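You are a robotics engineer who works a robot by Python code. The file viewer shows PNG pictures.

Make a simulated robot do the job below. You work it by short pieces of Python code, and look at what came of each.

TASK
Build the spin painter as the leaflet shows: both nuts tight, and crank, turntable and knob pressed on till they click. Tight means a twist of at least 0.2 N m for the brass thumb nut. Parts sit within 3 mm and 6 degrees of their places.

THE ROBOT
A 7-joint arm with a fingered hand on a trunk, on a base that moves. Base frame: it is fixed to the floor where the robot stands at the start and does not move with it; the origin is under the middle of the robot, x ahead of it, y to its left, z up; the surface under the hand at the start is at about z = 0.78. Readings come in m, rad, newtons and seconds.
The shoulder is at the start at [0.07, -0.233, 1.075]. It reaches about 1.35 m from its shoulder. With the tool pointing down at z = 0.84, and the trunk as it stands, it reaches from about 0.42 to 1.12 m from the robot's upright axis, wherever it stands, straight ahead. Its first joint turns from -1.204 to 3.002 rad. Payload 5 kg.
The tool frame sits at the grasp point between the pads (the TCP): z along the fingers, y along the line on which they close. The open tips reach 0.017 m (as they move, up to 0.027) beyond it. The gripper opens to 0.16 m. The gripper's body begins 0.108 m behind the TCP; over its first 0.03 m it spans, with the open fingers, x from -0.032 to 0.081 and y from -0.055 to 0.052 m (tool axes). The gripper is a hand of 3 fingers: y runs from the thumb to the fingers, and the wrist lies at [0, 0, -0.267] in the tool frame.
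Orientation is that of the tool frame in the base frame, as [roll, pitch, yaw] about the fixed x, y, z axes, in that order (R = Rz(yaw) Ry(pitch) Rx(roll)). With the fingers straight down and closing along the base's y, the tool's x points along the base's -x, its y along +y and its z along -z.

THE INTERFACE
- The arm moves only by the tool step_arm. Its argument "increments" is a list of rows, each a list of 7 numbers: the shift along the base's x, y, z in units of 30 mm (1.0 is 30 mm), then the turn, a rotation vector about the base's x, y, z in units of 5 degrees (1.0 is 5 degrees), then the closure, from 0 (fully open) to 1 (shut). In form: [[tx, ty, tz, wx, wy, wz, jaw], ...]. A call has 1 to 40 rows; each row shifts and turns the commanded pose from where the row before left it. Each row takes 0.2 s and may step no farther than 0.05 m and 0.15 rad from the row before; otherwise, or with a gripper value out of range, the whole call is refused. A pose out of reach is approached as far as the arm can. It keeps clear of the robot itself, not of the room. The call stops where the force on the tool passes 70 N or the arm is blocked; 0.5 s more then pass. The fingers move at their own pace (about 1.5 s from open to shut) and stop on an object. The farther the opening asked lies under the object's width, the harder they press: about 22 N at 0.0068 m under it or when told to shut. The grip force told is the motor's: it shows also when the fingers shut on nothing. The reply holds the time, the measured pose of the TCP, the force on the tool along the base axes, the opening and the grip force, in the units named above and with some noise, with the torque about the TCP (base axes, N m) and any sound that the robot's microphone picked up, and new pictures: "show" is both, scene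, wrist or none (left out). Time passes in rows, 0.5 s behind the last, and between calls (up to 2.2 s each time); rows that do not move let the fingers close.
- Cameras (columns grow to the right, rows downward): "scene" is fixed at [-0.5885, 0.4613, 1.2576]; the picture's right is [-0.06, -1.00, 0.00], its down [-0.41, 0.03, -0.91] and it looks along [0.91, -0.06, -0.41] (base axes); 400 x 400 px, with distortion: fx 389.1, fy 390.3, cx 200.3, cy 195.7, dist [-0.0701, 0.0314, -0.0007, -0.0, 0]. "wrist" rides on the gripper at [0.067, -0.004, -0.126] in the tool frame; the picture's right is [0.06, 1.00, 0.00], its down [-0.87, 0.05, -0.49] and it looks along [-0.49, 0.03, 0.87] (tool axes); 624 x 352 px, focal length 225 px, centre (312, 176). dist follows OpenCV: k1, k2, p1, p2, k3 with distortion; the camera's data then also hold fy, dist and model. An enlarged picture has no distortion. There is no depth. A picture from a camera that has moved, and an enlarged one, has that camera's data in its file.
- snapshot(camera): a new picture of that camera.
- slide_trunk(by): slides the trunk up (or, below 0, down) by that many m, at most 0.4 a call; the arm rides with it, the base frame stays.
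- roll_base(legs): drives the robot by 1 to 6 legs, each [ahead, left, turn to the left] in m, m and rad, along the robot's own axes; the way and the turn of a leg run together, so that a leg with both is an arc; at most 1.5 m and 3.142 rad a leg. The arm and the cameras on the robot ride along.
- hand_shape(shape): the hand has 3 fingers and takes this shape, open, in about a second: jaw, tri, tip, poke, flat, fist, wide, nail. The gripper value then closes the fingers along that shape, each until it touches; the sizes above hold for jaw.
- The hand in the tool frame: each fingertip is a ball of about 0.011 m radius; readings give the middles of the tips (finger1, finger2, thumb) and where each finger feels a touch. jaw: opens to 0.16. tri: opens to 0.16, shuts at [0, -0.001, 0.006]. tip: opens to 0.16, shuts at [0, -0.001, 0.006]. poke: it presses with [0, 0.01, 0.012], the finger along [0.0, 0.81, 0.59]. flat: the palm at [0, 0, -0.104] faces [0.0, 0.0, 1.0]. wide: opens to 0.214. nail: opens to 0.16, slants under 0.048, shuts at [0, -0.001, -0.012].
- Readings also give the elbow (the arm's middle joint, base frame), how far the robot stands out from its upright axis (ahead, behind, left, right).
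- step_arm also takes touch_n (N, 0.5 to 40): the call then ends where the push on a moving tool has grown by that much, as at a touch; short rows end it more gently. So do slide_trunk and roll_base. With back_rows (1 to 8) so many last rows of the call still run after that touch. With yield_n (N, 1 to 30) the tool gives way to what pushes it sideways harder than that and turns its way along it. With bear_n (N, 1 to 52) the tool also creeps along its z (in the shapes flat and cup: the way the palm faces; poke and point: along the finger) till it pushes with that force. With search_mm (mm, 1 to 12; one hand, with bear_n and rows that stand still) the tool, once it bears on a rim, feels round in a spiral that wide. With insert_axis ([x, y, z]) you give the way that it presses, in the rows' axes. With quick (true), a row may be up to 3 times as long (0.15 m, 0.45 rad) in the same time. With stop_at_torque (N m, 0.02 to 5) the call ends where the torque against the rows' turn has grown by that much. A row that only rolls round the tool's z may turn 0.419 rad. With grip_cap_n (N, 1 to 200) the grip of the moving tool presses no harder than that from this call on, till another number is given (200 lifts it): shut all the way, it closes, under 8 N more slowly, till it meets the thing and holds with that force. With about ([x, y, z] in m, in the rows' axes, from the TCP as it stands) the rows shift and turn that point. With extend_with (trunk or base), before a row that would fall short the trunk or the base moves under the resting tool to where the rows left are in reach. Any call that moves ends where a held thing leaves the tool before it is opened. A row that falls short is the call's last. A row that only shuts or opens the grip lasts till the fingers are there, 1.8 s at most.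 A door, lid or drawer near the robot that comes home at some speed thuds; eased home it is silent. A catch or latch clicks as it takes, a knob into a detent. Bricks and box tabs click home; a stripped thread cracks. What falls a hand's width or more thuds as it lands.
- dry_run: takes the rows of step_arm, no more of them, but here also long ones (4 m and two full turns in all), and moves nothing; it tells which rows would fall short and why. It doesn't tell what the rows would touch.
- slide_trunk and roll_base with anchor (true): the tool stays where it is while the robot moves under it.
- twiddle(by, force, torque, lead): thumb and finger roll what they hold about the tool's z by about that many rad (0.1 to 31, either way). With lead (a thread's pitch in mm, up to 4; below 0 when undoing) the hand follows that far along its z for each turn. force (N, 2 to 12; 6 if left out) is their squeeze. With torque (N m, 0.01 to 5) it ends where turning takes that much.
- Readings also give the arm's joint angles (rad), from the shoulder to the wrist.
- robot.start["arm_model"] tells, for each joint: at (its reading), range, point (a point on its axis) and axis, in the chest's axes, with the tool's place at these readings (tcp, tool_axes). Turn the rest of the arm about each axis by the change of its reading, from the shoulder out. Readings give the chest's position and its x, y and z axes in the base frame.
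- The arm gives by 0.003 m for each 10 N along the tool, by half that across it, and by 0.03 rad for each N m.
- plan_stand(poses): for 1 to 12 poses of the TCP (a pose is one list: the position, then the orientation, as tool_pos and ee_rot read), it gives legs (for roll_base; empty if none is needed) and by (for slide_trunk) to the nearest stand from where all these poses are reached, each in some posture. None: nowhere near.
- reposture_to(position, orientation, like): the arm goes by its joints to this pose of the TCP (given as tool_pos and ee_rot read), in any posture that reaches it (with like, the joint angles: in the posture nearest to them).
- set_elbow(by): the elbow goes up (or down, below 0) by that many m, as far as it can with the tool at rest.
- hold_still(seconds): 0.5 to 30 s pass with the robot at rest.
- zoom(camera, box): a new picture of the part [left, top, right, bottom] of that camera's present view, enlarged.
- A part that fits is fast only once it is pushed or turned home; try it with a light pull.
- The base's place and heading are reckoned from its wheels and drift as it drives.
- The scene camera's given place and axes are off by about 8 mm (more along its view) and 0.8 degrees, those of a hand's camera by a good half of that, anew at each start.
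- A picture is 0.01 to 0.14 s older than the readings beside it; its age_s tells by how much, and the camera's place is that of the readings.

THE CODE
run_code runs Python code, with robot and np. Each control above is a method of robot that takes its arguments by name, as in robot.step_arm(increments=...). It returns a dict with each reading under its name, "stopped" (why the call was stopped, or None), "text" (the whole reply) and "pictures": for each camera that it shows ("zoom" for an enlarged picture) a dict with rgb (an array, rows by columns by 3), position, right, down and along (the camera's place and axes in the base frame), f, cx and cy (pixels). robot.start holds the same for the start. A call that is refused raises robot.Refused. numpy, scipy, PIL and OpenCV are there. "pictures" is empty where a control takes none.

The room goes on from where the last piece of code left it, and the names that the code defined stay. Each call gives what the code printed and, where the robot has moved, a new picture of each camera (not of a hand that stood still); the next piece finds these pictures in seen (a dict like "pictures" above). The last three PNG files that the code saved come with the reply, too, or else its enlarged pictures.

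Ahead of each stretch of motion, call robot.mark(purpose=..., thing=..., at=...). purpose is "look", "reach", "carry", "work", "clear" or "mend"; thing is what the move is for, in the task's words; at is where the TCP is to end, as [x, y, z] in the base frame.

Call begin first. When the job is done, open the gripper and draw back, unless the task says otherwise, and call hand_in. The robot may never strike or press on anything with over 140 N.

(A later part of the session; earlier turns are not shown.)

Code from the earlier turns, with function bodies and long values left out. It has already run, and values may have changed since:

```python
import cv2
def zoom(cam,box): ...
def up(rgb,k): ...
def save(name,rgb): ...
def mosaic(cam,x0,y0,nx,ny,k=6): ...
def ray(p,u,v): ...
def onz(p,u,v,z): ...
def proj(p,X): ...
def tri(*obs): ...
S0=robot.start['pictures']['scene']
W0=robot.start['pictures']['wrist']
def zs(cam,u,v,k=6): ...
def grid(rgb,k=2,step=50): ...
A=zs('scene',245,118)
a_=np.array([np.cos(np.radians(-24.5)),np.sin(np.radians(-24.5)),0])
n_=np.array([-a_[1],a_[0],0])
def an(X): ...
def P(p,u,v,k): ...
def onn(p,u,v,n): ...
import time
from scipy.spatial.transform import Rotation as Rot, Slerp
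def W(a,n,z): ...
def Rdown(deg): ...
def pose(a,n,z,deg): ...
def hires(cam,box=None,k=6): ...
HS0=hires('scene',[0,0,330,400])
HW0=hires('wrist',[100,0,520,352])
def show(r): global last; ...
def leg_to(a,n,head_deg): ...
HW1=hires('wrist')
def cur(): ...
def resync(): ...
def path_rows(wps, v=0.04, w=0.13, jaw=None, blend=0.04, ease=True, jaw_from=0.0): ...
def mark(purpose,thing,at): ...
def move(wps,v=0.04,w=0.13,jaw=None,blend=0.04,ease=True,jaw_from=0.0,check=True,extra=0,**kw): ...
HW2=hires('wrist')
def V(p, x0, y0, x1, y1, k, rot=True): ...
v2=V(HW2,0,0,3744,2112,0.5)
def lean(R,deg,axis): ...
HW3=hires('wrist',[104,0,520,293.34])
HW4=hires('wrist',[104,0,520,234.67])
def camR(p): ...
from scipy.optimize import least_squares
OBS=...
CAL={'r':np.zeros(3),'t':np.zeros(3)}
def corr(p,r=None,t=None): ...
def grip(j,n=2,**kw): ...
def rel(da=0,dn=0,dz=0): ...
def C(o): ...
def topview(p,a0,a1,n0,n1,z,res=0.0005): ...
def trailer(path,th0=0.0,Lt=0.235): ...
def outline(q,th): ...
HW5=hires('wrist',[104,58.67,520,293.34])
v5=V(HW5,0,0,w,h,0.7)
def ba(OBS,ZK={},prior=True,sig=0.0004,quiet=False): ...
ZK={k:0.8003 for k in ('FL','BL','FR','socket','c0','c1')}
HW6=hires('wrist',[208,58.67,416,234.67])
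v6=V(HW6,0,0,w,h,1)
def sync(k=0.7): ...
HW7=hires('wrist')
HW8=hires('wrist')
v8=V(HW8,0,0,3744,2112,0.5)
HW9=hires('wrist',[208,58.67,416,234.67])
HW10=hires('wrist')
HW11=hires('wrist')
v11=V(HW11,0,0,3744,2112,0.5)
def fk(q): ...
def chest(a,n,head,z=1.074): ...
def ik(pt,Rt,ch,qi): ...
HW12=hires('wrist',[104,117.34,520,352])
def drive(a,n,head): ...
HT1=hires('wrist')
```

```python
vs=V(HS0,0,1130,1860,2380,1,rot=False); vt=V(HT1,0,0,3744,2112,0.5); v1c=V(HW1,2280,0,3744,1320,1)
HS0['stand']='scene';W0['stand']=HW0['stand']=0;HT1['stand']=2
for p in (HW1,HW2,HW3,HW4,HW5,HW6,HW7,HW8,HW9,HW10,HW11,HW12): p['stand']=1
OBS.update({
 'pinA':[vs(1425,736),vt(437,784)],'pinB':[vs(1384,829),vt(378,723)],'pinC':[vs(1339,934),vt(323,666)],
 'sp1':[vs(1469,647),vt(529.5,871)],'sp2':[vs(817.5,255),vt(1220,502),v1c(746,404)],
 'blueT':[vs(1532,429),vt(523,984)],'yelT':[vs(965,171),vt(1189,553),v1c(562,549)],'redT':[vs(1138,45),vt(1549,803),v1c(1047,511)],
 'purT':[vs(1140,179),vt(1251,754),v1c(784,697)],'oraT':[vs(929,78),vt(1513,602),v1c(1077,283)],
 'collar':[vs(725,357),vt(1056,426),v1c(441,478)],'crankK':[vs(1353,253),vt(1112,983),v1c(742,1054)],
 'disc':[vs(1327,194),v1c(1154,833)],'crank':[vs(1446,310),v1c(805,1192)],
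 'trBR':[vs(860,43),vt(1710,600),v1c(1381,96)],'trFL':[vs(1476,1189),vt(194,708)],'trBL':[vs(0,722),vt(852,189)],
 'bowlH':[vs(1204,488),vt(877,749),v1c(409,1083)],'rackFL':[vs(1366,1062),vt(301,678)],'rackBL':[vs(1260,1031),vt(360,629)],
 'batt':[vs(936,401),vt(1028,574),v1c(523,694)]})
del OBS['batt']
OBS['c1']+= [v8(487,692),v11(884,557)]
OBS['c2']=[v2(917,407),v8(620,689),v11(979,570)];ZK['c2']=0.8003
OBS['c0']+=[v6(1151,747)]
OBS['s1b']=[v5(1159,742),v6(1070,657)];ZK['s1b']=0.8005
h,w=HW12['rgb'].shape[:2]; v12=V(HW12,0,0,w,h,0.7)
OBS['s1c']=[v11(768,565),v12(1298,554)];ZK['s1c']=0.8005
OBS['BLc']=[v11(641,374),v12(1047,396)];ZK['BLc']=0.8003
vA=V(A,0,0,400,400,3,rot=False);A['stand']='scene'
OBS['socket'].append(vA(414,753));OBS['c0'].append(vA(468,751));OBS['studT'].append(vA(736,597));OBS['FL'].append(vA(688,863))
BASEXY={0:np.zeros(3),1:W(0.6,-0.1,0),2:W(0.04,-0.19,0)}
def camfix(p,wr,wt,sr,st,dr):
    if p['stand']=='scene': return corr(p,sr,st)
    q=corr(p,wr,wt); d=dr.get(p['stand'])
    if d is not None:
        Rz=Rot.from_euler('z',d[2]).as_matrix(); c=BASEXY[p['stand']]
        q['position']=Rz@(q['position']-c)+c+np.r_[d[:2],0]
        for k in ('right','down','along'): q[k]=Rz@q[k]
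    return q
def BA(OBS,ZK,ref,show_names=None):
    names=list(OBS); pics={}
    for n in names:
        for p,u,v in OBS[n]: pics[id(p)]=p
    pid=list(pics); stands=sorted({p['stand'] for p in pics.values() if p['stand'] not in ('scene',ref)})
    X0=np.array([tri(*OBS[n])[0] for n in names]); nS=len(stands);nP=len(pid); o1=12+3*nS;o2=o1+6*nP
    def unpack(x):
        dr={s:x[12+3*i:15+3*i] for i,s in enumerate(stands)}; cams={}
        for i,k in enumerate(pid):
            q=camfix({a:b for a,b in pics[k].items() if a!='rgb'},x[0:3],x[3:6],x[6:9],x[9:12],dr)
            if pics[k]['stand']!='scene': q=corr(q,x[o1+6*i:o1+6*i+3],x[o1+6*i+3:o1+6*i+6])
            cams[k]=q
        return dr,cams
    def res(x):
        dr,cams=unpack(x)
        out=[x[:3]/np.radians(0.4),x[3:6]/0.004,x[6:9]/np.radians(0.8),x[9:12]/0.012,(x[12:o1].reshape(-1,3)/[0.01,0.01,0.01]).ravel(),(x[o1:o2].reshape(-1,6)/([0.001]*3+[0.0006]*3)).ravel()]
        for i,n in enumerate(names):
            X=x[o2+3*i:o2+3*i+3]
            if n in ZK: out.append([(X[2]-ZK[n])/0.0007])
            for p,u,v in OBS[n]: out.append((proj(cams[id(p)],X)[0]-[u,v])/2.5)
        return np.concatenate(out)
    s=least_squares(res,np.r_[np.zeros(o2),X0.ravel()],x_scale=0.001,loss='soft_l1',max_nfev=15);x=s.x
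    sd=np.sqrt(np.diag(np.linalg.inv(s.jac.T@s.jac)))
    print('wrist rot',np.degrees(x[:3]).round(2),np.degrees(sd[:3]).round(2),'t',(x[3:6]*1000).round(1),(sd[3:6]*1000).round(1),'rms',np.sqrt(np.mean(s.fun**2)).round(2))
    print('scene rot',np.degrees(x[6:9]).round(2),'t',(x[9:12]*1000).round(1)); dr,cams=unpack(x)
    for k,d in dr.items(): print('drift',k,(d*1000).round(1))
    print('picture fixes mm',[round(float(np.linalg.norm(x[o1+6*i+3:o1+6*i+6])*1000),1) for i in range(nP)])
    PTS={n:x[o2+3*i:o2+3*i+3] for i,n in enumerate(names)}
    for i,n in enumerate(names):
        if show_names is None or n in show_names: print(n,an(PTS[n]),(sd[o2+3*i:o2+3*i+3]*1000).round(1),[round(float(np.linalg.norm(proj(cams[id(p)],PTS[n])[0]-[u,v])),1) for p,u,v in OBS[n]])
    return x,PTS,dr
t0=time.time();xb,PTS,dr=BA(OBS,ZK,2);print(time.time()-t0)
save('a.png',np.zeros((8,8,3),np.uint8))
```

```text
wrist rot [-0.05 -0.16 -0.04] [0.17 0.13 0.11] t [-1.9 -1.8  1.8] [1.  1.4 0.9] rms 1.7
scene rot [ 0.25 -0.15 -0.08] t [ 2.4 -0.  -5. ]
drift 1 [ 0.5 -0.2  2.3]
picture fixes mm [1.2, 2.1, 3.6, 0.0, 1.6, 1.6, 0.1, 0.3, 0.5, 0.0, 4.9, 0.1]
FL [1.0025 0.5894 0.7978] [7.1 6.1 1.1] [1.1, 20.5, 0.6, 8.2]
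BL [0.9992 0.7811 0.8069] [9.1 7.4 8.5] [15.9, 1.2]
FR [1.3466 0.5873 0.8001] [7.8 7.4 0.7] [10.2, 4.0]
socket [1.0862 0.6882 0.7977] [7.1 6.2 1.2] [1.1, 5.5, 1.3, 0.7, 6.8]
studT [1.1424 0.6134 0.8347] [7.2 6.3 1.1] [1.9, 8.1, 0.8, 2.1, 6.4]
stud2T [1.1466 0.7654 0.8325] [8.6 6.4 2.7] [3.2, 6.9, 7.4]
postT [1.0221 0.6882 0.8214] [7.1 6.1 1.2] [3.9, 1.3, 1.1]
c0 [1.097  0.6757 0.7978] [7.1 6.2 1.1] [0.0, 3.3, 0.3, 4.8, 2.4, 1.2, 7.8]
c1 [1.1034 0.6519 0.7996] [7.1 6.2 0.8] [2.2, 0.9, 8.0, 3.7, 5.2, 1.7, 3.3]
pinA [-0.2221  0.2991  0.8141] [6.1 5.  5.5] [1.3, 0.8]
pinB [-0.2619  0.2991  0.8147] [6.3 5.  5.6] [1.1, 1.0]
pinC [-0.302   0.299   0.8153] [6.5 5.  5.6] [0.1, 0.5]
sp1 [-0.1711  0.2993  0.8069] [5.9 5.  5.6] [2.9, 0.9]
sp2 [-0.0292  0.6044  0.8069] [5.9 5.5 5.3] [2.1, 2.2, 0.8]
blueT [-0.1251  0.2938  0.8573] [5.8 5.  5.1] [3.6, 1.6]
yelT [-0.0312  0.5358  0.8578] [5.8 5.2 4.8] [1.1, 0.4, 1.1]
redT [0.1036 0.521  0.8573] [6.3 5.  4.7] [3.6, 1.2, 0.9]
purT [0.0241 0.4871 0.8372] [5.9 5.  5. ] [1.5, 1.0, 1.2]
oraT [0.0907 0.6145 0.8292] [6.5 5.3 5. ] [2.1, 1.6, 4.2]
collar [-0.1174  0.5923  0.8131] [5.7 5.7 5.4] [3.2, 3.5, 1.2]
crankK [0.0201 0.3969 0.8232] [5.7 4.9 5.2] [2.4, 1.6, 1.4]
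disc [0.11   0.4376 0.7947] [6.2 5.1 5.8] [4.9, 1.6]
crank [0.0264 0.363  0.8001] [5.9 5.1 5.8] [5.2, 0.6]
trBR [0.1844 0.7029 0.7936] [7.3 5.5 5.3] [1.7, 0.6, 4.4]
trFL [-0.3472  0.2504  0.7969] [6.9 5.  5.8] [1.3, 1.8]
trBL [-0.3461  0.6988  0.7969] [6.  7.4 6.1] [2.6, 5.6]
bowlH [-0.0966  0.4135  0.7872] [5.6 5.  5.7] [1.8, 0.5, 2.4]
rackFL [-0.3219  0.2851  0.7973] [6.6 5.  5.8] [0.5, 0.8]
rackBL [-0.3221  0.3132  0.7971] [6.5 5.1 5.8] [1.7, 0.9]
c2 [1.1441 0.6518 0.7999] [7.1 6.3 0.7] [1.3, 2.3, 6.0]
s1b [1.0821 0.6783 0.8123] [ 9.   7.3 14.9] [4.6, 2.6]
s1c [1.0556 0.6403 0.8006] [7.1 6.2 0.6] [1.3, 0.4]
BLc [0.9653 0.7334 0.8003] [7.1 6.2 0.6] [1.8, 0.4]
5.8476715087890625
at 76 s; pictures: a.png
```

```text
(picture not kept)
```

```python
import inspect
_ls=least_squares
def least_squares(*a,**k):
    if k.get('loss')=='soft_l1': k['loss']='linear';k['max_nfev']=30
    return _ls(*a,**k)
t0=time.time();xb,PTS,dr=BA(OBS,ZK,2);print(time.time()-t0)
save('a.png',np.zeros((8,8,3),np.uint8))
```

```text
wrist rot [-0.18 -0.38 -0.12] [0.11 0.07 0.08] t [-2.4 -3.1  1.5] [0.5 0.6 0.6] rms 0.56
scene rot [ 0.32  0.05 -0.17] t [ 3.3 -6.4  5. ]
drift 1 [-5.9 -1.3 -3.1]
picture fixes mm [0.2, 1.1, 1.7, 0.0, 0.7, 0.9, 0.6, 1.0, 0.3, 0.0, 0.0, 0.2]
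FL [1.0017 0.5838 0.8007] [2.7 2.7 0.5] [4.5, 12.0, 3.2, 1.6]
BL [1.003  0.7789 0.8006] [2.7 2.9 0.6] [2.5, 0.9]
FR [1.3498 0.5777 0.8001] [3.2 3.5 0.6] [2.1, 1.7]
socket [1.0847 0.6806 0.8007] [2.7 2.9 0.5] [0.7, 2.0, 1.2, 0.0, 0.2]
studT [1.1397 0.6065 0.8373] [2.8 3.  0.6] [0.9, 1.7, 0.4, 0.6, 0.7]
stud2T [1.1401 0.7536 0.8382] [3.  3.2 1. ] [1.8, 0.7, 0.4]
postT [1.0222 0.6811 0.8225] [2.7 2.8 0.7] [2.8, 4.7, 2.4]
c0 [1.0959 0.6681 0.8001] [2.8 2.9 0.5] [0.9, 1.7, 0.9, 2.0, 3.0, 0.6, 0.7]
c1 [1.1028 0.6444 0.8   ] [2.8 2.9 0.4] [2.5, 1.6, 2.1, 2.5, 3.0, 1.0, 1.5]
pinA [-0.2117  0.3     0.8187] [2.2 1.  3. ] [0.3, 0.2]
pinB [-0.251   0.2999  0.8188] [2.5 1.  2.9] [0.4, 0.3]
pinC [-0.2907  0.2998  0.819 ] [2.8 1.1 2.9] [0.2, 0.1]
sp1 [-0.1615  0.3002  0.8122] [1.8 0.9 3.1] [0.0, 0.0]
sp2 [-0.0225  0.5998  0.8134] [1.3 1.9 2.8] [0.1, 1.3, 1.8]
blueT [-0.1163  0.295   0.8628] [1.5 1.  2.7] [0.3, 0.1]
yelT [-0.0245  0.532   0.8635] [1.1 1.5 2.5] [1.7, 1.4, 0.7]
redT [0.1074 0.517  0.8636] [1.8 1.  2.3] [1.5, 1.4, 2.0]
purT [0.0296 0.4839 0.8438] [1.3 1.1 2.6] [1.6, 0.7, 0.7]
oraT [0.0953 0.6094 0.8359] [2.  1.6 2.5] [3.3, 2.4, 2.0]
collar [-0.1093  0.5883  0.819 ] [1.  2.2 2.8] [0.9, 1.8, 1.6]
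crankK [0.0255 0.3956 0.8302] [1.  0.8 2.8] [1.0, 1.0, 0.9]
disc [0.115  0.4345 0.8043] [1.7 1.1 3. ] [0.6, 0.4]
crank [0.0329 0.3618 0.809 ] [1.2 1.1 3. ] [2.9, 1.9]
trBR [0.1877 0.6965 0.8011] [2.8 1.9 2.8] [1.5, 0.7, 1.2]
trFL [-0.3355  0.2516  0.8001] [3.4 1.1 3. ] [0.3, 0.2]
trBL [-0.3358  0.6958  0.8016] [1.8 3.9 3.1] [1.3, 1.4]
bowlH [-0.0886  0.4122  0.7942] [1.  1.1 3.2] [1.5, 1.3, 1.3]
rackFL [-0.3104  0.286   0.8009] [3.  1.1 3. ] [0.2, 0.2]
rackBL [-0.3107  0.3138  0.8008] [2.9 1.2 3. ] [1.2, 1.0]
c2 [1.1437 0.6444 0.8   ] [2.8 3.1 0.6] [0.8, 1.5, 2.5]
s1b [1.0844 0.6758 0.8005] [2.8 3.  0.7] [2.3, 1.9]
s1c [1.0563 0.6336 0.8006] [2.8 2.9 0.6] [0.3, 0.4]
BLc [0.9667 0.7272 0.8002] [2.7 2.9 0.6] [1.1, 1.1]
2.5584423542022705
at 76 s; pictures: a.png
```

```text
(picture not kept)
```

```python
CAL['r'],CAL['t']=xb[:3].copy(),xb[3:6].copy()
from scipy.ndimage import map_coordinates, gaussian_filter
from scipy.optimize import minimize
def campose():
    z=zoom('wrist',[0,0,624,352]); z=dict(z); z['f']=224.8; return z
def look_at(X,rad=0.02,cam='wrist'):
    # sharp picture of the part of the present view round the point X
    base=corr(campose()); pts=np.array([X+rad*np.array(d) for d in [(1,0,0),(-1,0,0),(0,1,0),(0,-1,0),(0,0,1),(0,0,-1),(.7,.7,0),(-.7,.7,0),(.7,-.7,0),(-.7,-.7,0)]])
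    uv=proj(base,pts); lo=uv.min(0);hi=uv.max(0);c=(lo+hi)/2
    nx=max(1,int(np.ceil((hi[0]-lo[0])/104)));ny=max(1,int(np.ceil((hi[1]-lo[1])/58.666)));nx=min(nx,6);ny=min(ny,6)
    w,h=nx*104,ny*58.666
    x0=min(max(c[0]-w/2,0),624-w);y0=min(max(c[1]-h/2,0),352-h)
    return hires('wrist',[x0,y0,x0+w,y0+h])
def rect(p,X,half,res=None,N=600):
    res=2*half/N; c=an(X)
    A,Nn=np.meshgrid(c[0]+(np.arange(N)-N/2+.5)*res,c[1]-(np.arange(N)-N/2+.5)*res)
    Q=A.reshape(-1,1)*a_+Nn.reshape(-1,1)*n_+np.array([0,0,c[2]]); uv=proj(p,Q).astype(np.float32)
    return cv2.remap(p['rgb'],uv[:,0].reshape(A.shape),uv[:,1].reshape(A.shape),cv2.INTER_CUBIC),res
def fitc(p,X,radii,search=0.004,half=None,arc=(0,360),N=600,free_r=False,label=''):
    # circle(s) of known radius in the level plane through X; returns centre and an overlay
    q=corr(p) if p.get('stand')!='fixed' else p
    half=half or max(radii)+search+0.003
    im,res=rect(q,X,half,N=N); g=gaussian_filter(np.log(im.astype(float)+15),(0.00012/res+.5,0.00012/res+.5,0))
    gy,gx=np.gradient(g,axis=(0,1)); th=np.radians(np.linspace(arc[0],arc[1],120,endpoint=False)); cs,sn=np.cos(th),-np.sin(th)
    mag=np.sqrt((gx**2+gy**2).sum(2)); cap=np.percentile(mag,96)+1e-9
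    def score(cx,cy,k=1.0,order=1):
        s=0
        for r in radii:
            x=cx+k*r/res*cs;y=cy+k*r/res*sn
            if order==0:
                xi=np.clip(np.round(x).astype(int),0,N-1);yi=np.clip(np.round(y).astype(int),0,N-1)
                d=gx[yi,xi]*cs[:,None]+gy[yi,xi]*sn[:,None]
            else:
                d=np.stack([map_coordinates(gx[...,c],[y,x],order=1)*cs+map_coordinates(gy[...,c],[y,x],order=1)*sn for c in range(3)],1)
            s+=np.tanh(np.linalg.norm(d,axis=1)/cap).mean()
        return s/len(radii)
    S=int(search/res);st=max(1,int(0.00015/res));c0=N/2-.5
    ks=(0.94,0.97,1,1.03,1.06) if free_r else (1,)
    best=max((score(c0+dx,c0+dy,k,0),dx,dy,k) for dx in range(-S,S+1,st) for dy in range(-S,S+1,st) for k in ks)
    f=(lambda x:-score(x[0],x[1],x[2]/100)) if free_r else (lambda x:-score(x[0],x[1]))
    x0=[c0+best[1],c0+best[2]]+([best[3]*100] if free_r else [])
    s=minimize(f,x0,method='Nelder-Mead',options=dict(initial_simplex=np.vstack([x0,np.array(x0)+np.eye(len(x0))*1.5])))
    cx,cy=s.x[:2];k=s.x[2]/100 if free_r else 1
    Y=np.array(X)+W((cx-c0)*res,-(cy-c0)*res,0); o=im.copy()
    for r in radii:
        for t in range(0,120,3): cv2.circle(o,(int(round(cx+k*r/res*cs[t])),int(round(cy+k*r/res*sn[t]))),1,(0,255,0),-1)
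    cv2.drawMarker(o,(int(round(cx)),int(round(cy))),(0,255,0),0,10,1);cv2.drawMarker(o,(int(c0),int(c0)),(255,0,0),1,8,1)
    cv2.putText(o,'%s %.3f mm/px'%(label,res*1000),(5,15),0,0.5,(255,255,0),1)
    print('  fit',label,an(Y),'off mm',(an(Y-X)[:2]*1000).round(1),'score %.2f'%-s.fun,'r x%.3f'%k)
    return Y,o
def tcp_for(X,R,off): return np.array(X)-R.apply(np.array(off))
RP=Rdown(135); POFF=[0.0075,-0.001,0]
pinC=PTS['pinC'].copy()
mark('reach','axle pin',tcp_for(pinC,RP,POFF))
r=move([(tcp_for(pinC,RP,POFF)+[0,0,0.05],RP)],jaw=0.86);print(r['fingertips'])
HP=look_at(pinC+W(0.03,0,-0.005),0.06);HP['stand']=2
save('a.png',HP['rgb'][::-1,::-1])
```

```text
t 78.5 stop: None | tcp(a,n,z) [-0.2969  0.303   0.8693] z-axis [ 0.005  0.002 -1.   ] look 135.1 | F [ 0.2  0.7 -0.3] T [-0.02 -0.02  0.01] w 0.0246 g 0.2
   q [2.162, 0.147, -1.894, 1.997, -1.124, 0.44, 1.454] elbow [0.1  0.42 1.38]
   >> joints allow a turn about the tool's z of: [1.571, -4.712]
   err mm [-0.2 -1.4  0.3] deg 0.31
[[0.0148, 0.0209, 0.005], [-0.0147, 0.0207, 0.006], [0.0, -0.0249, 0.0042]]
at 78 s; pictures: scene, wrist, a.png
```

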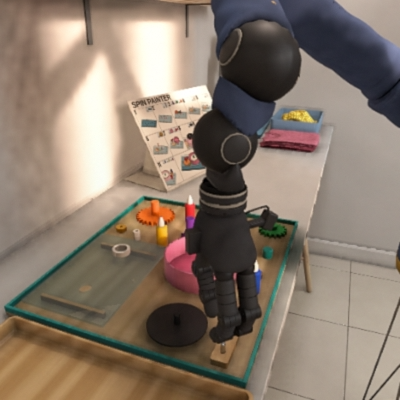

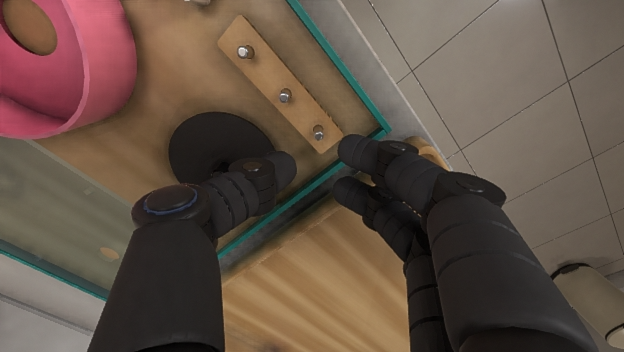

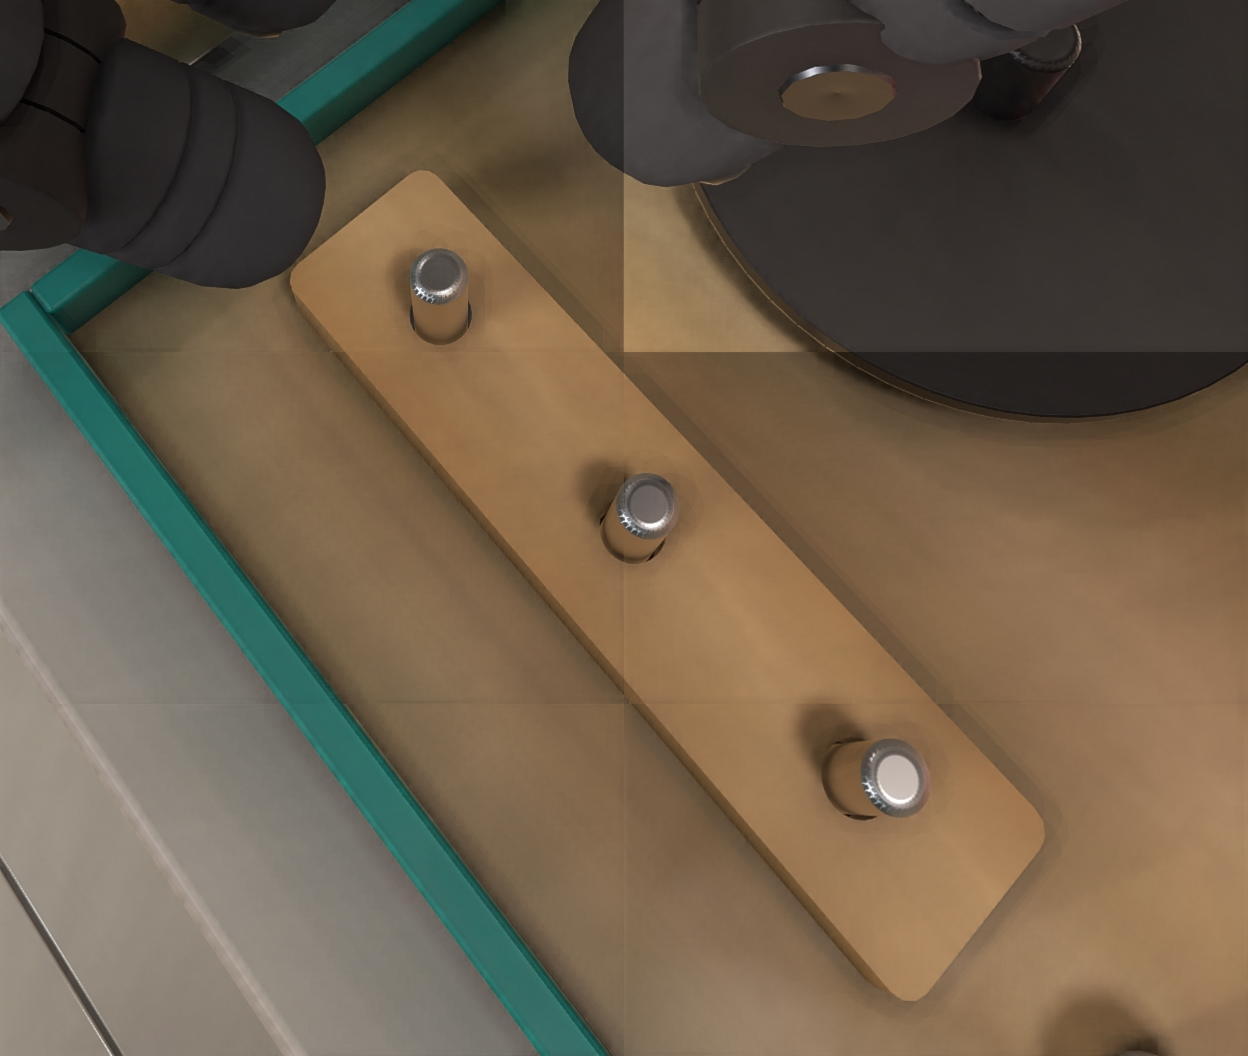

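```python
h,w=HP['rgb'].shape[:2]; vp=V(HP,0,0,w,h,1)
OBS['pinC'].append(vp(439,271));OBS['pinB'].append(vp(648,504));OBS['pinA'].append(vp(898,777));OBS['trFL'].append(vp(-2,313))
OBS['spin']=[vs(1060,759),vp(1047,45)]
xb,PTS,dr=BA(OBS,ZK,2,['pinA','pinB','pinC','spin','trFL','rackFL','sp1','purT','oraT','collar','disc','bowlH','crank','redT'])
CAL['r'],CAL['t']=xb[:3].copy(),xb[3:6].copy()
print(an(onz(*C(vp(439,271)),PTS['pinC'][2])))
for z in (0.800,0.802,0.804): print(z,an(onz(*C(vp(441,318)),z)),an(onz(*C(vp(632,533)),z)),an(onz(*C(vp(856,779)),z)))
save('a.png',np.zeros((8,8,3),np.uint8))
```

```text
wrist rot [-0.17 -0.37 -0.12] [0.1  0.07 0.07] t [-2.5 -3.1  1.5] [0.5 0.6 0.6] rms 0.57
scene rot [ 0.42 -0.01 -0.15] t [ 4.  -2.6 -1.8]
drift 1 [-1.9 -2.4 -1.8]
picture fixes mm [0.3, 1.1, 1.7, 0.0, 0.7, 0.9, 0.6, 1.0, 0.3, 0.0, 0.5, 0.4, 0.2]
pinA [-0.2135  0.2989  0.8151] [0.7 0.7 1.3] [1.0, 0.3, 0.5]
pinB [-0.2536  0.2987  0.815 ] [0.8 0.7 1.4] [0.9, 1.1, 0.8]
pinC [-0.2939  0.2987  0.8154] [0.9 0.8 1.4] [1.2, 1.8, 1.5]
sp1 [-0.1629  0.2991  0.8084] [0.8 0.7 1.5] [0.1, 0.1]
redT [0.109  0.5183 0.8607] [1.3 0.9 1.3] [1.7, 1.5, 2.1]
purT [0.0304 0.4849 0.8405] [1.  0.9 1.3] [1.5, 0.8, 0.8]
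oraT [0.0966 0.6116 0.8328] [1.4 1.1 1.4] [3.3, 2.2, 1.6]
collar [-0.1099  0.5903  0.8155] [1.  1.3 1.5] [0.9, 2.1, 1.9]
disc [0.1167 0.4351 0.8007] [1.4 1.1 1.6] [0.4, 0.3]
crank [0.0338 0.3617 0.8052] [1.2 1.  1.5] [3.3, 2.1]
trFL [-0.3381  0.2498  0.7959] [1.1 0.8 1.5] [1.9, 3.0, 2.7]
bowlH [-0.089   0.4125  0.7902] [0.8 0.8 1.5] [1.2, 1.1, 1.1]
rackFL [-0.3133  0.2847  0.797 ] [1.  0.8 1.5] [0.0, 0.0]
spin [-0.2609  0.3899  0.816 ] [0.8 1.1 1.6] [2.0, 1.1]
[-0.2939  0.2986  0.8154]
0.8 [-0.2926  0.2975  0.8   ] [-0.2531  0.2975  0.8   ] [-0.2141  0.298   0.8   ]
0.802 [-0.2921  0.2972  0.802 ] [-0.2531  0.2971  0.802 ] [-0.2144  0.2976  0.802 ]
0.804 [-0.2916  0.2968  0.804 ] [-0.253   0.2967  0.804 ] [-0.2147  0.2972  0.804 ]
at 78 s; pictures: a.png
```

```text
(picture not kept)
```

```python
pinC=PTS['pinC'].copy(); sync()
tgt=tcp_for(pinC,RP,POFF);tgt[2]=0.8155
r=move([(tgt,RP)],v=0.012,jaw=0.88)
Za=zs('wrist',322,172,6)
r=grip(1.0,2,grip_cap_n=7);print(r['fingertips'])
Zb=zs('wrist',322,172,6);Zc=zs('scene',228,345,6)
save('a.png',up(np.vstack([Za['rgb'][::-1,::-1],Zb['rgb'][::-1,::-1]]),1.5));save('b.png',up(Zc['rgb'],2))
```

```text
t 80.1 stop: None | tcp(a,n,z) [-0.3004  0.3045  0.8177] z-axis [ 0.002 -0.003 -1.   ] look 135.1 | F [-0.6 -1.4  5.5] T [-0.14  0.05 -0.01] w 0.0204 g 0.0
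   q [2.107, 0.124, -1.941, 2.0, -1.084, 0.365, 1.466] elbow [0.08 0.43 1.35]
   >> touch: [[0.0102, 0.017, 0.0185], -, -] | joints allow a turn about the tool's z of: [1.571, -4.712]
   err mm [-0.6  1.2  2.2] deg 0.21
t 81.4 stop: None | tcp(a,n,z) [-0.3008  0.3046  0.818 ] z-axis [ 0.001 -0.003 -1.   ] look 135.0 | F [-1.8 -1.9  4. ] T [-0.11  0.02  0.  ] w 0.0068 g 6.5
   q [2.107, 0.126, -1.941, 1.998, -1.082, 0.365, 1.466] elbow [0.08 0.43 1.35]
   >> mean force: [-1.79, -0.8, 5.82] | touch: [[0.0143, 0.008, 0.0182], [-0.0094, 0.0066, 0.0181], -] | joints allow a turn about the tool's z of: [1.571, -4.712]
[[0.0146, 0.0113, 0.0064], [-0.0145, 0.0082, 0.0062], [-0.0002, -0.0182, 0.0051]]
at 81 s; pictures: scene, wrist, a.png, b.png
```

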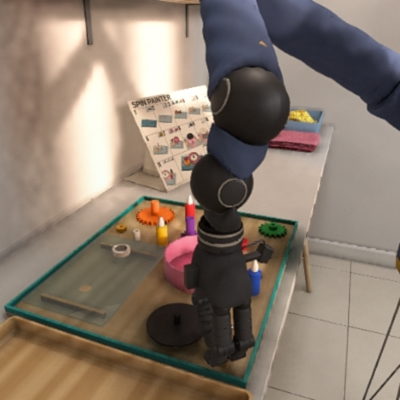

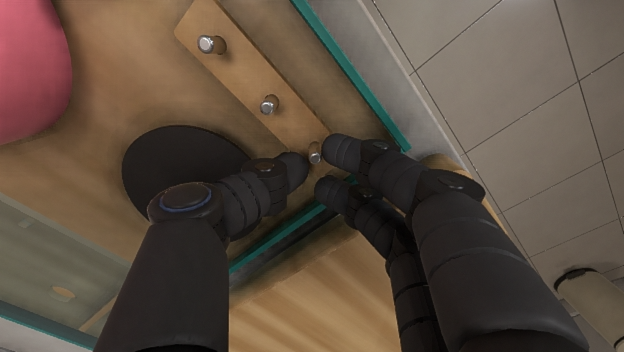

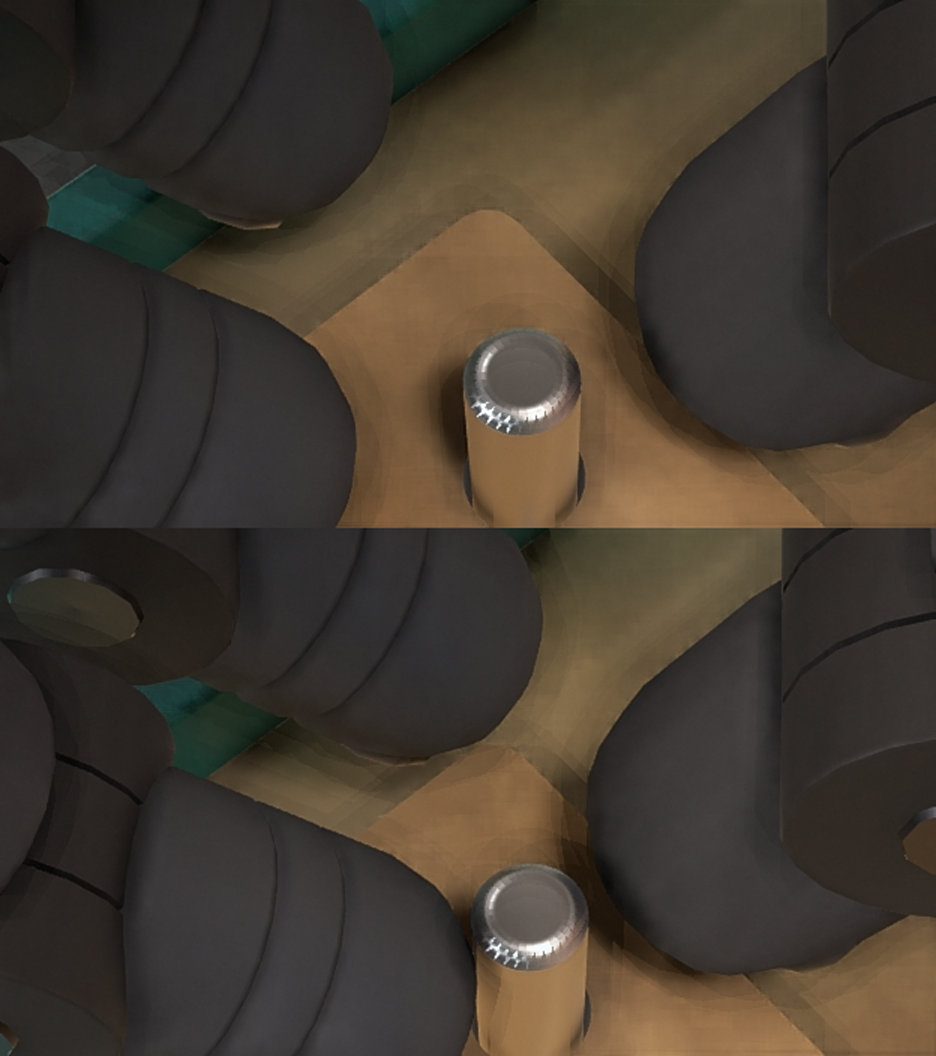

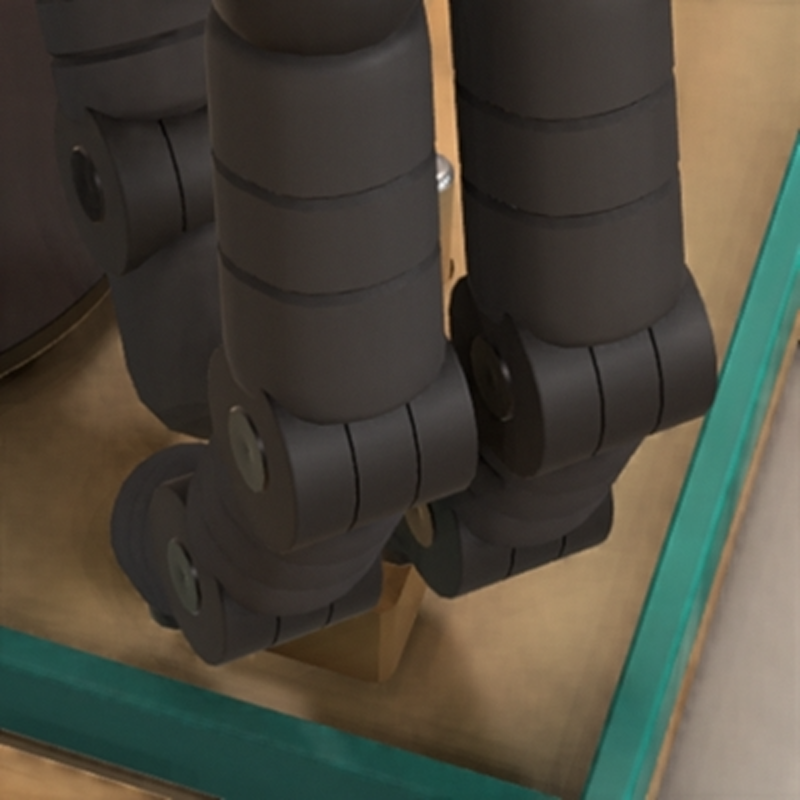

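```python
def tool_from_cam(p):
    # tool pose that belongs to a wrist picture (from the camera's given place)
    Rt=camR(p)@MNT_R.T; return np.array(p['position'])-Rt@MNT_P,Rot.from_matrix(Rt)
MNT_P=np.array([0.067,-0.004,-0.126]);MNT_R=camR(dict(right=[0.0635,0.998,0.0],down=[-0.869,0.0553,-0.492],along=[-0.491,0.0312,0.8706]))
def intool(p,u,v,zt):
    q=corr(p); t,R=tool_from_cam(p); o,d=ray(q,u,v); o=R.inv().apply(o-t); d=R.inv().apply(d); return o+d*(zt-o[2])/d[2]
print(tool_from_cam(Zb)[0],cur()[0])
print(intool(Zb,623-529/1.5,351-(908-528)/1.5,0.0))
resync()
r=move([(rel(0,0,0.0025),RP)],v=0.004,extra=4);print(r['fingertips'])
Zb=zs('wrist',322,165,6)
save('a.png',up(Zb['rgb'][::-1,::-1],2))
```

```text
[-0.147   0.4017  0.8173] [-0.1474  0.4019  0.818 ]
[ 0.0107 -0.002   0.    ]
t 82.7 stop: None | tcp(a,n,z) [-0.3009  0.3043  0.8163] z-axis [-0.005  0.005 -1.   ] look 134.9 | F [-2.1  3.3 -2.2] T [0.09 0.06 0.06] w 0.006 g 6.9
   q [2.108, 0.126, -1.939, 2.005, -1.084, 0.353, 1.475] elbow [0.08 0.43 1.35]
   >> mean force: [-0.47, 3.82, -1.4] | touch: [[0.0149, 0.0001, 0.0094], [-0.009, 0.0055, 0.0166], [0.0066, -0.0168, 0.0169]] | joints allow a turn about the tool's z of: [1.571, -4.712]
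   err mm [-0.1 -0.3 -4.2] deg 0.42
[[0.0145, 0.0082, 0.0052], [-0.0145, 0.0082, 0.0062], [-0.0001, -0.0161, 0.0035]]
at 83 s; pictures: scene, wrist, a.png
```

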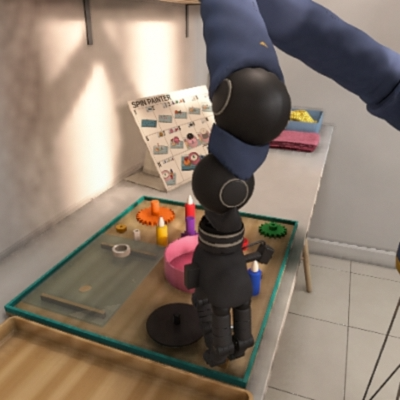

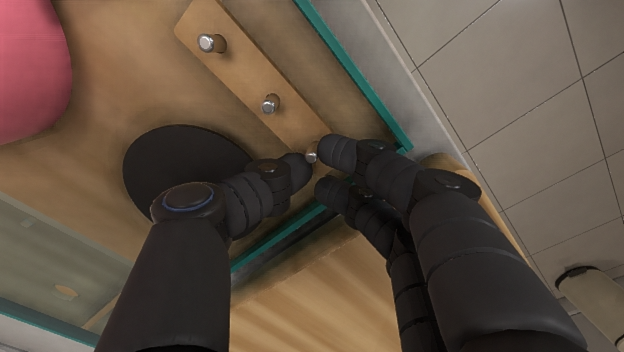

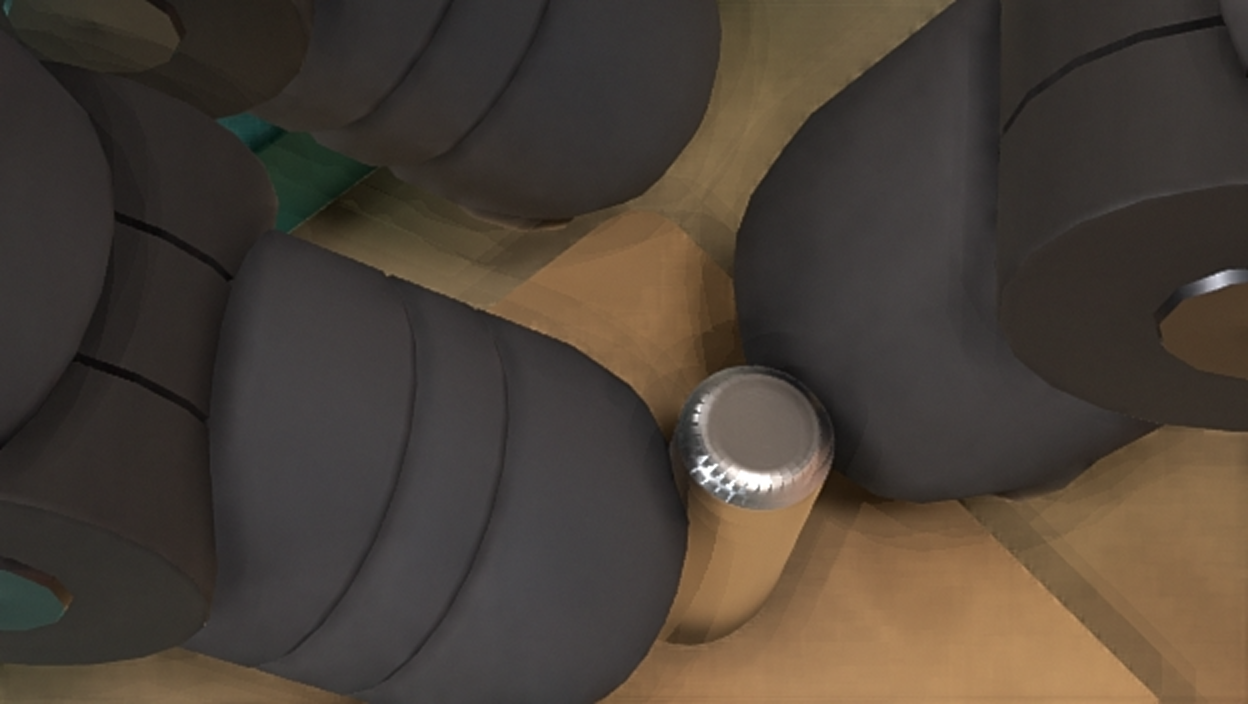

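```python
mark('mend','axle pin',cur()[0]+[0,0,0.004])
r=move([(rel(0,0,0.003)+RP.apply([0.003,-0.001,0]),RP)],v=0.004,jaw=0.9,extra=3);print(r['fingertips'])
Zb=zs('wrist',318,165,6)
save('a.png',up(Zb['rgb'][::-1,::-1],2))
```

```text
t 84.4 stop: None | tcp(a,n,z) [-0.2983  0.3034  0.8204] z-axis [-0.002  0.003 -1.   ] look 134.8 | F [ 1.1  0.7 -0.1] T [-0.03  0.01  0.03] w 0.0148 g 0.0
   q [2.11, 0.129, -1.934, 2.011, -1.087, 0.358, 1.478] elbow [0.08 0.43 1.35]
   >> mean force: [0.12, -0.11, -0.01] | joints allow a turn about the tool's z of: [1.571, -4.712]
   err mm [-0.3  0.2 -3.1] deg 0.25
[[0.0147, 0.0192, 0.0063], [-0.0161, 0.0174, 0.0068], [-0.0001, -0.0193, 0.0052]]
at 84 s; pictures: scene, wrist, a.png
```

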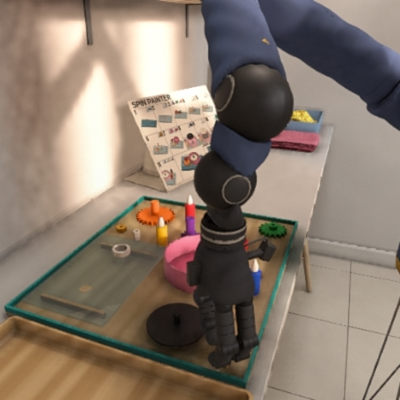

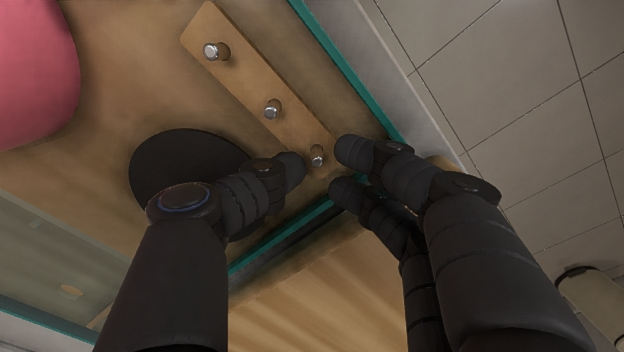

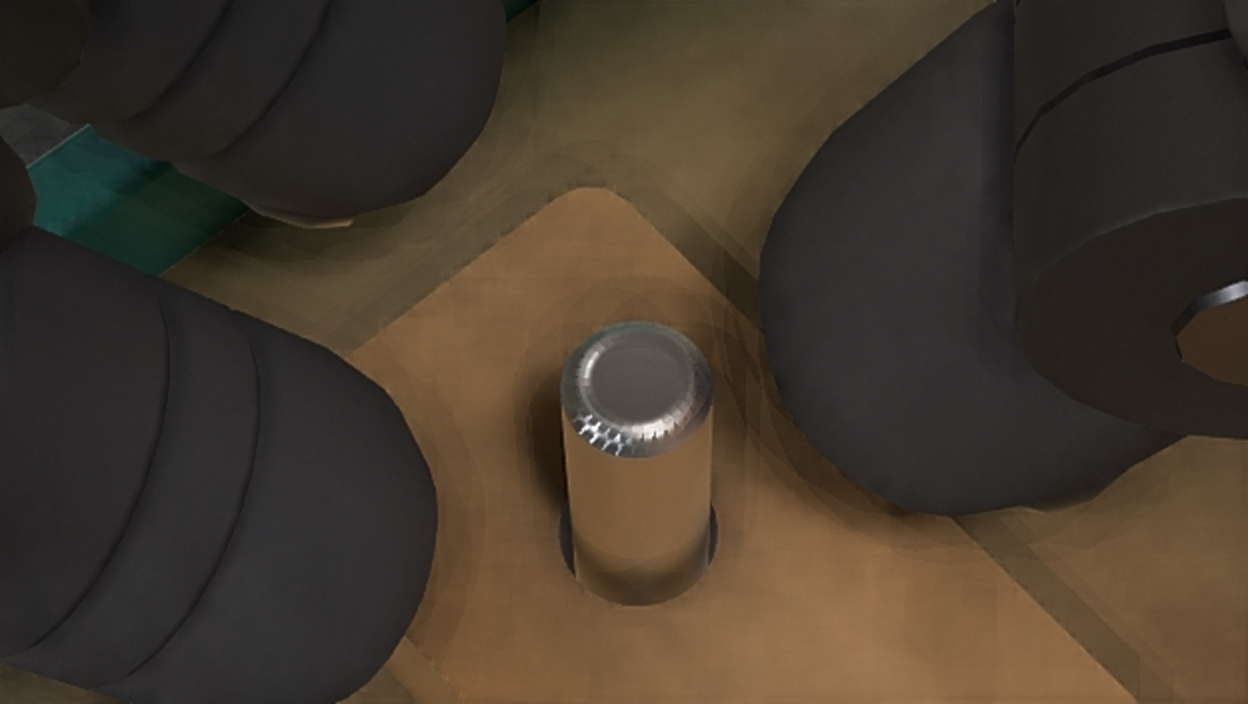

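```python
def zz(Z,u,v,k=2): return (Z,623.5-(u+.5)/k,351.5-(v+.5)/k)
print('pin',intool(*zz(Zb,637,378),0.003),'thumb',intool(*zz(Zb,960,315),0.005),'f1',intool(*zz(Zb,245,530),0.006))
mark('reach','axle pin',cur()[0])
sync(1.0)
r=grip(1.0,3,grip_cap_n=7);print(r['fingertips'])
Zb=zs('wrist',318,165,6)
save('a.png',up(Zb['rgb'][::-1,::-1],2))
```

```text
pin [ 0.0068 -0.0006  0.003 ] thumb [ 0.0009 -0.0175  0.005 ] f1 [0.0154 0.0191 0.006 ]
t 85.9 stop: None | tcp(a,n,z) [-0.2982  0.3035  0.8203] z-axis [-0.002  0.003 -1.   ] look 134.8 | F [ 0.  -0.3 -0.1] T [-0.02  0.    0.  ] w 0.0003 g 6.9
   q [2.11, 0.129, -1.934, 2.011, -1.087, 0.358, 1.478] elbow [0.08 0.43 1.35]
   >> mean force: [0.21, 0.13, 0.11] | touch: [[0.0102, 0.0044, 0.0046], -, [0.0052, -0.0019, 0.005]] | joints allow a turn about the tool's z of: [1.571, -4.712]
[[0.0141, 0.0108, 0.0063], [-0.0153, 0.0045, 0.0049], [-0.0004, -0.0099, 0.0037]]
at 86 s; pictures: scene, wrist, a.png
```

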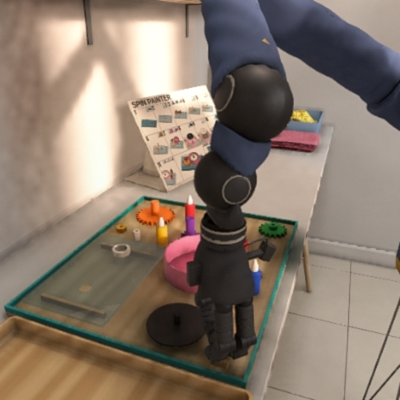

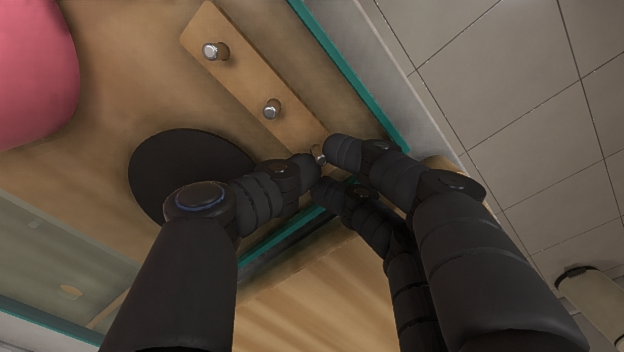

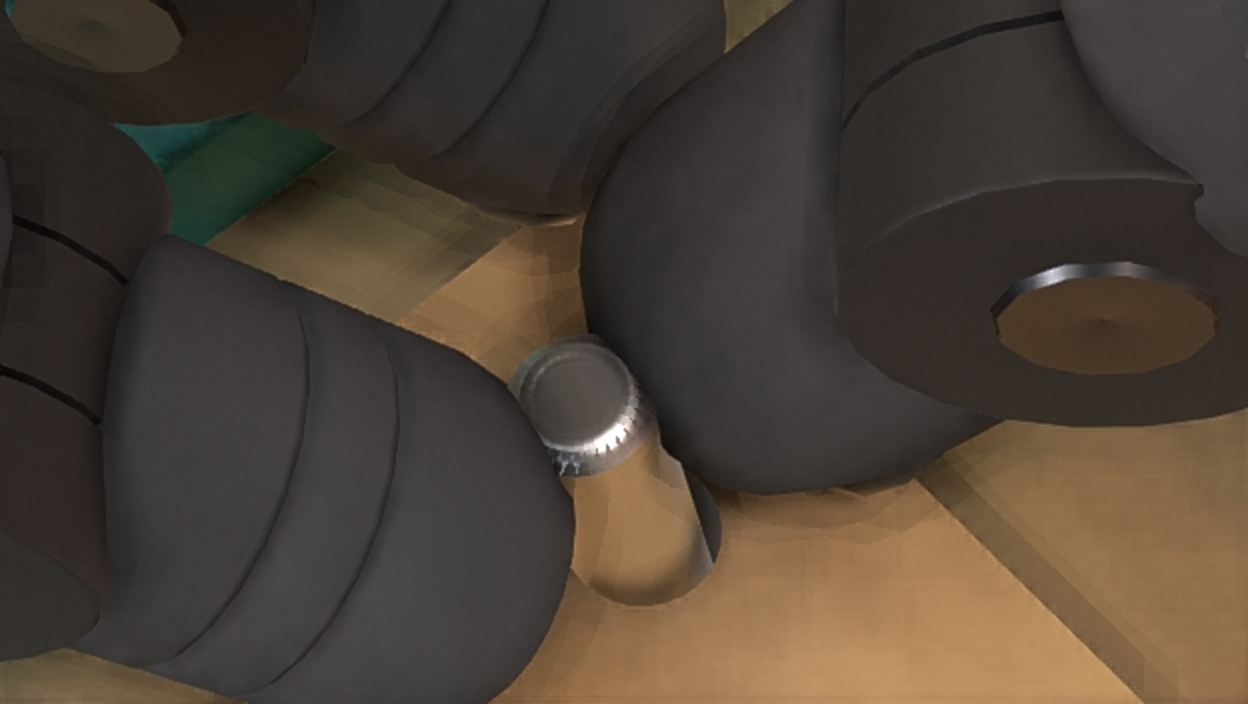

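```python
mark('mend','axle pin',cur()[0]+[0,0,-0.0025])
r=grip(0.92,1)
r=move([(rel(0,0,-0.0022)+RP.apply([-0.0007,-0.0026,0]),RP)],v=0.004,extra=1);print(r['fingertips'])
Za=zs('wrist',318,165,6)
r=grip(1.0,3,grip_cap_n=7);print(r['fingertips'])
Zb=zs('wrist',318,165,6)
save('a.png',up(np.vstack([Za['rgb'][::-1,::-1],Zb['rgb'][::-1,::-1]]),2))
```

```text
t 87.0 stop: None | tcp(a,n,z) [-0.2982  0.3035  0.8204] z-axis [-0.002  0.003 -1.   ] look 134.8 | F [ 0.1 -0.6 -0.5] T [0.01 0.   0.  ] w 0.013 g 0.1
   q [2.11, 0.129, -1.934, 2.011, -1.087, 0.358, 1.478] elbow [0.08 0.43 1.35]
   >> mean force: [-0.08, -0.05, -0.05] | joints allow a turn about the tool's z of: [1.571, -4.712]
t 87.6 stop: None | tcp(a,n,z) [-0.2968  0.3055  0.8181] z-axis [-0.002  0.003 -1.   ] look 134.8 | F [-0.1  0.7  0.2] T [-0.01  0.06  0.03] w 0.0138 g 0.1
   q [2.108, 0.133, -1.937, 2.011, -1.086, 0.354, 1.473] elbow [0.08 0.43 1.35]
   >> touch: [[0.0126, 0.0154, 0.018], -, -] | joints allow a turn about the tool's z of: [1.571, -4.712]
   err mm [ 0.1 -0.2 -0.1] deg 0.25
[[0.0146, 0.0162, 0.0068], [-0.0152, 0.016, 0.0053], [0.0006, -0.0183, 0.0049]]
t 88.9 stop: None | tcp(a,n,z) [-0.2966  0.3054  0.8183] z-axis [-0.002  0.003 -1.   ] look 134.8 | F [1.2 0.2 0.9] T [-0.05  0.01 -0.01] w 0.0027 g 6.0
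   q [2.108, 0.134, -1.937, 2.011, -1.087, 0.356, 1.473] elbow [0.08 0.43 1.35]
   >> mean force: [-0.45, 0.09, 1.02] | touch: [[0.0123, 0.0059, 0.0089], -, [0.0067, -0.0026, 0.0046]] | joints allow a turn about the tool's z of: [1.571, -4.712]
[[0.0148, 0.0099, 0.0058], [-0.0151, 0.0095, 0.0053], [-0.0002, -0.0124, 0.0037]]
at 89 s; pictures: scene, wrist, a.png
```

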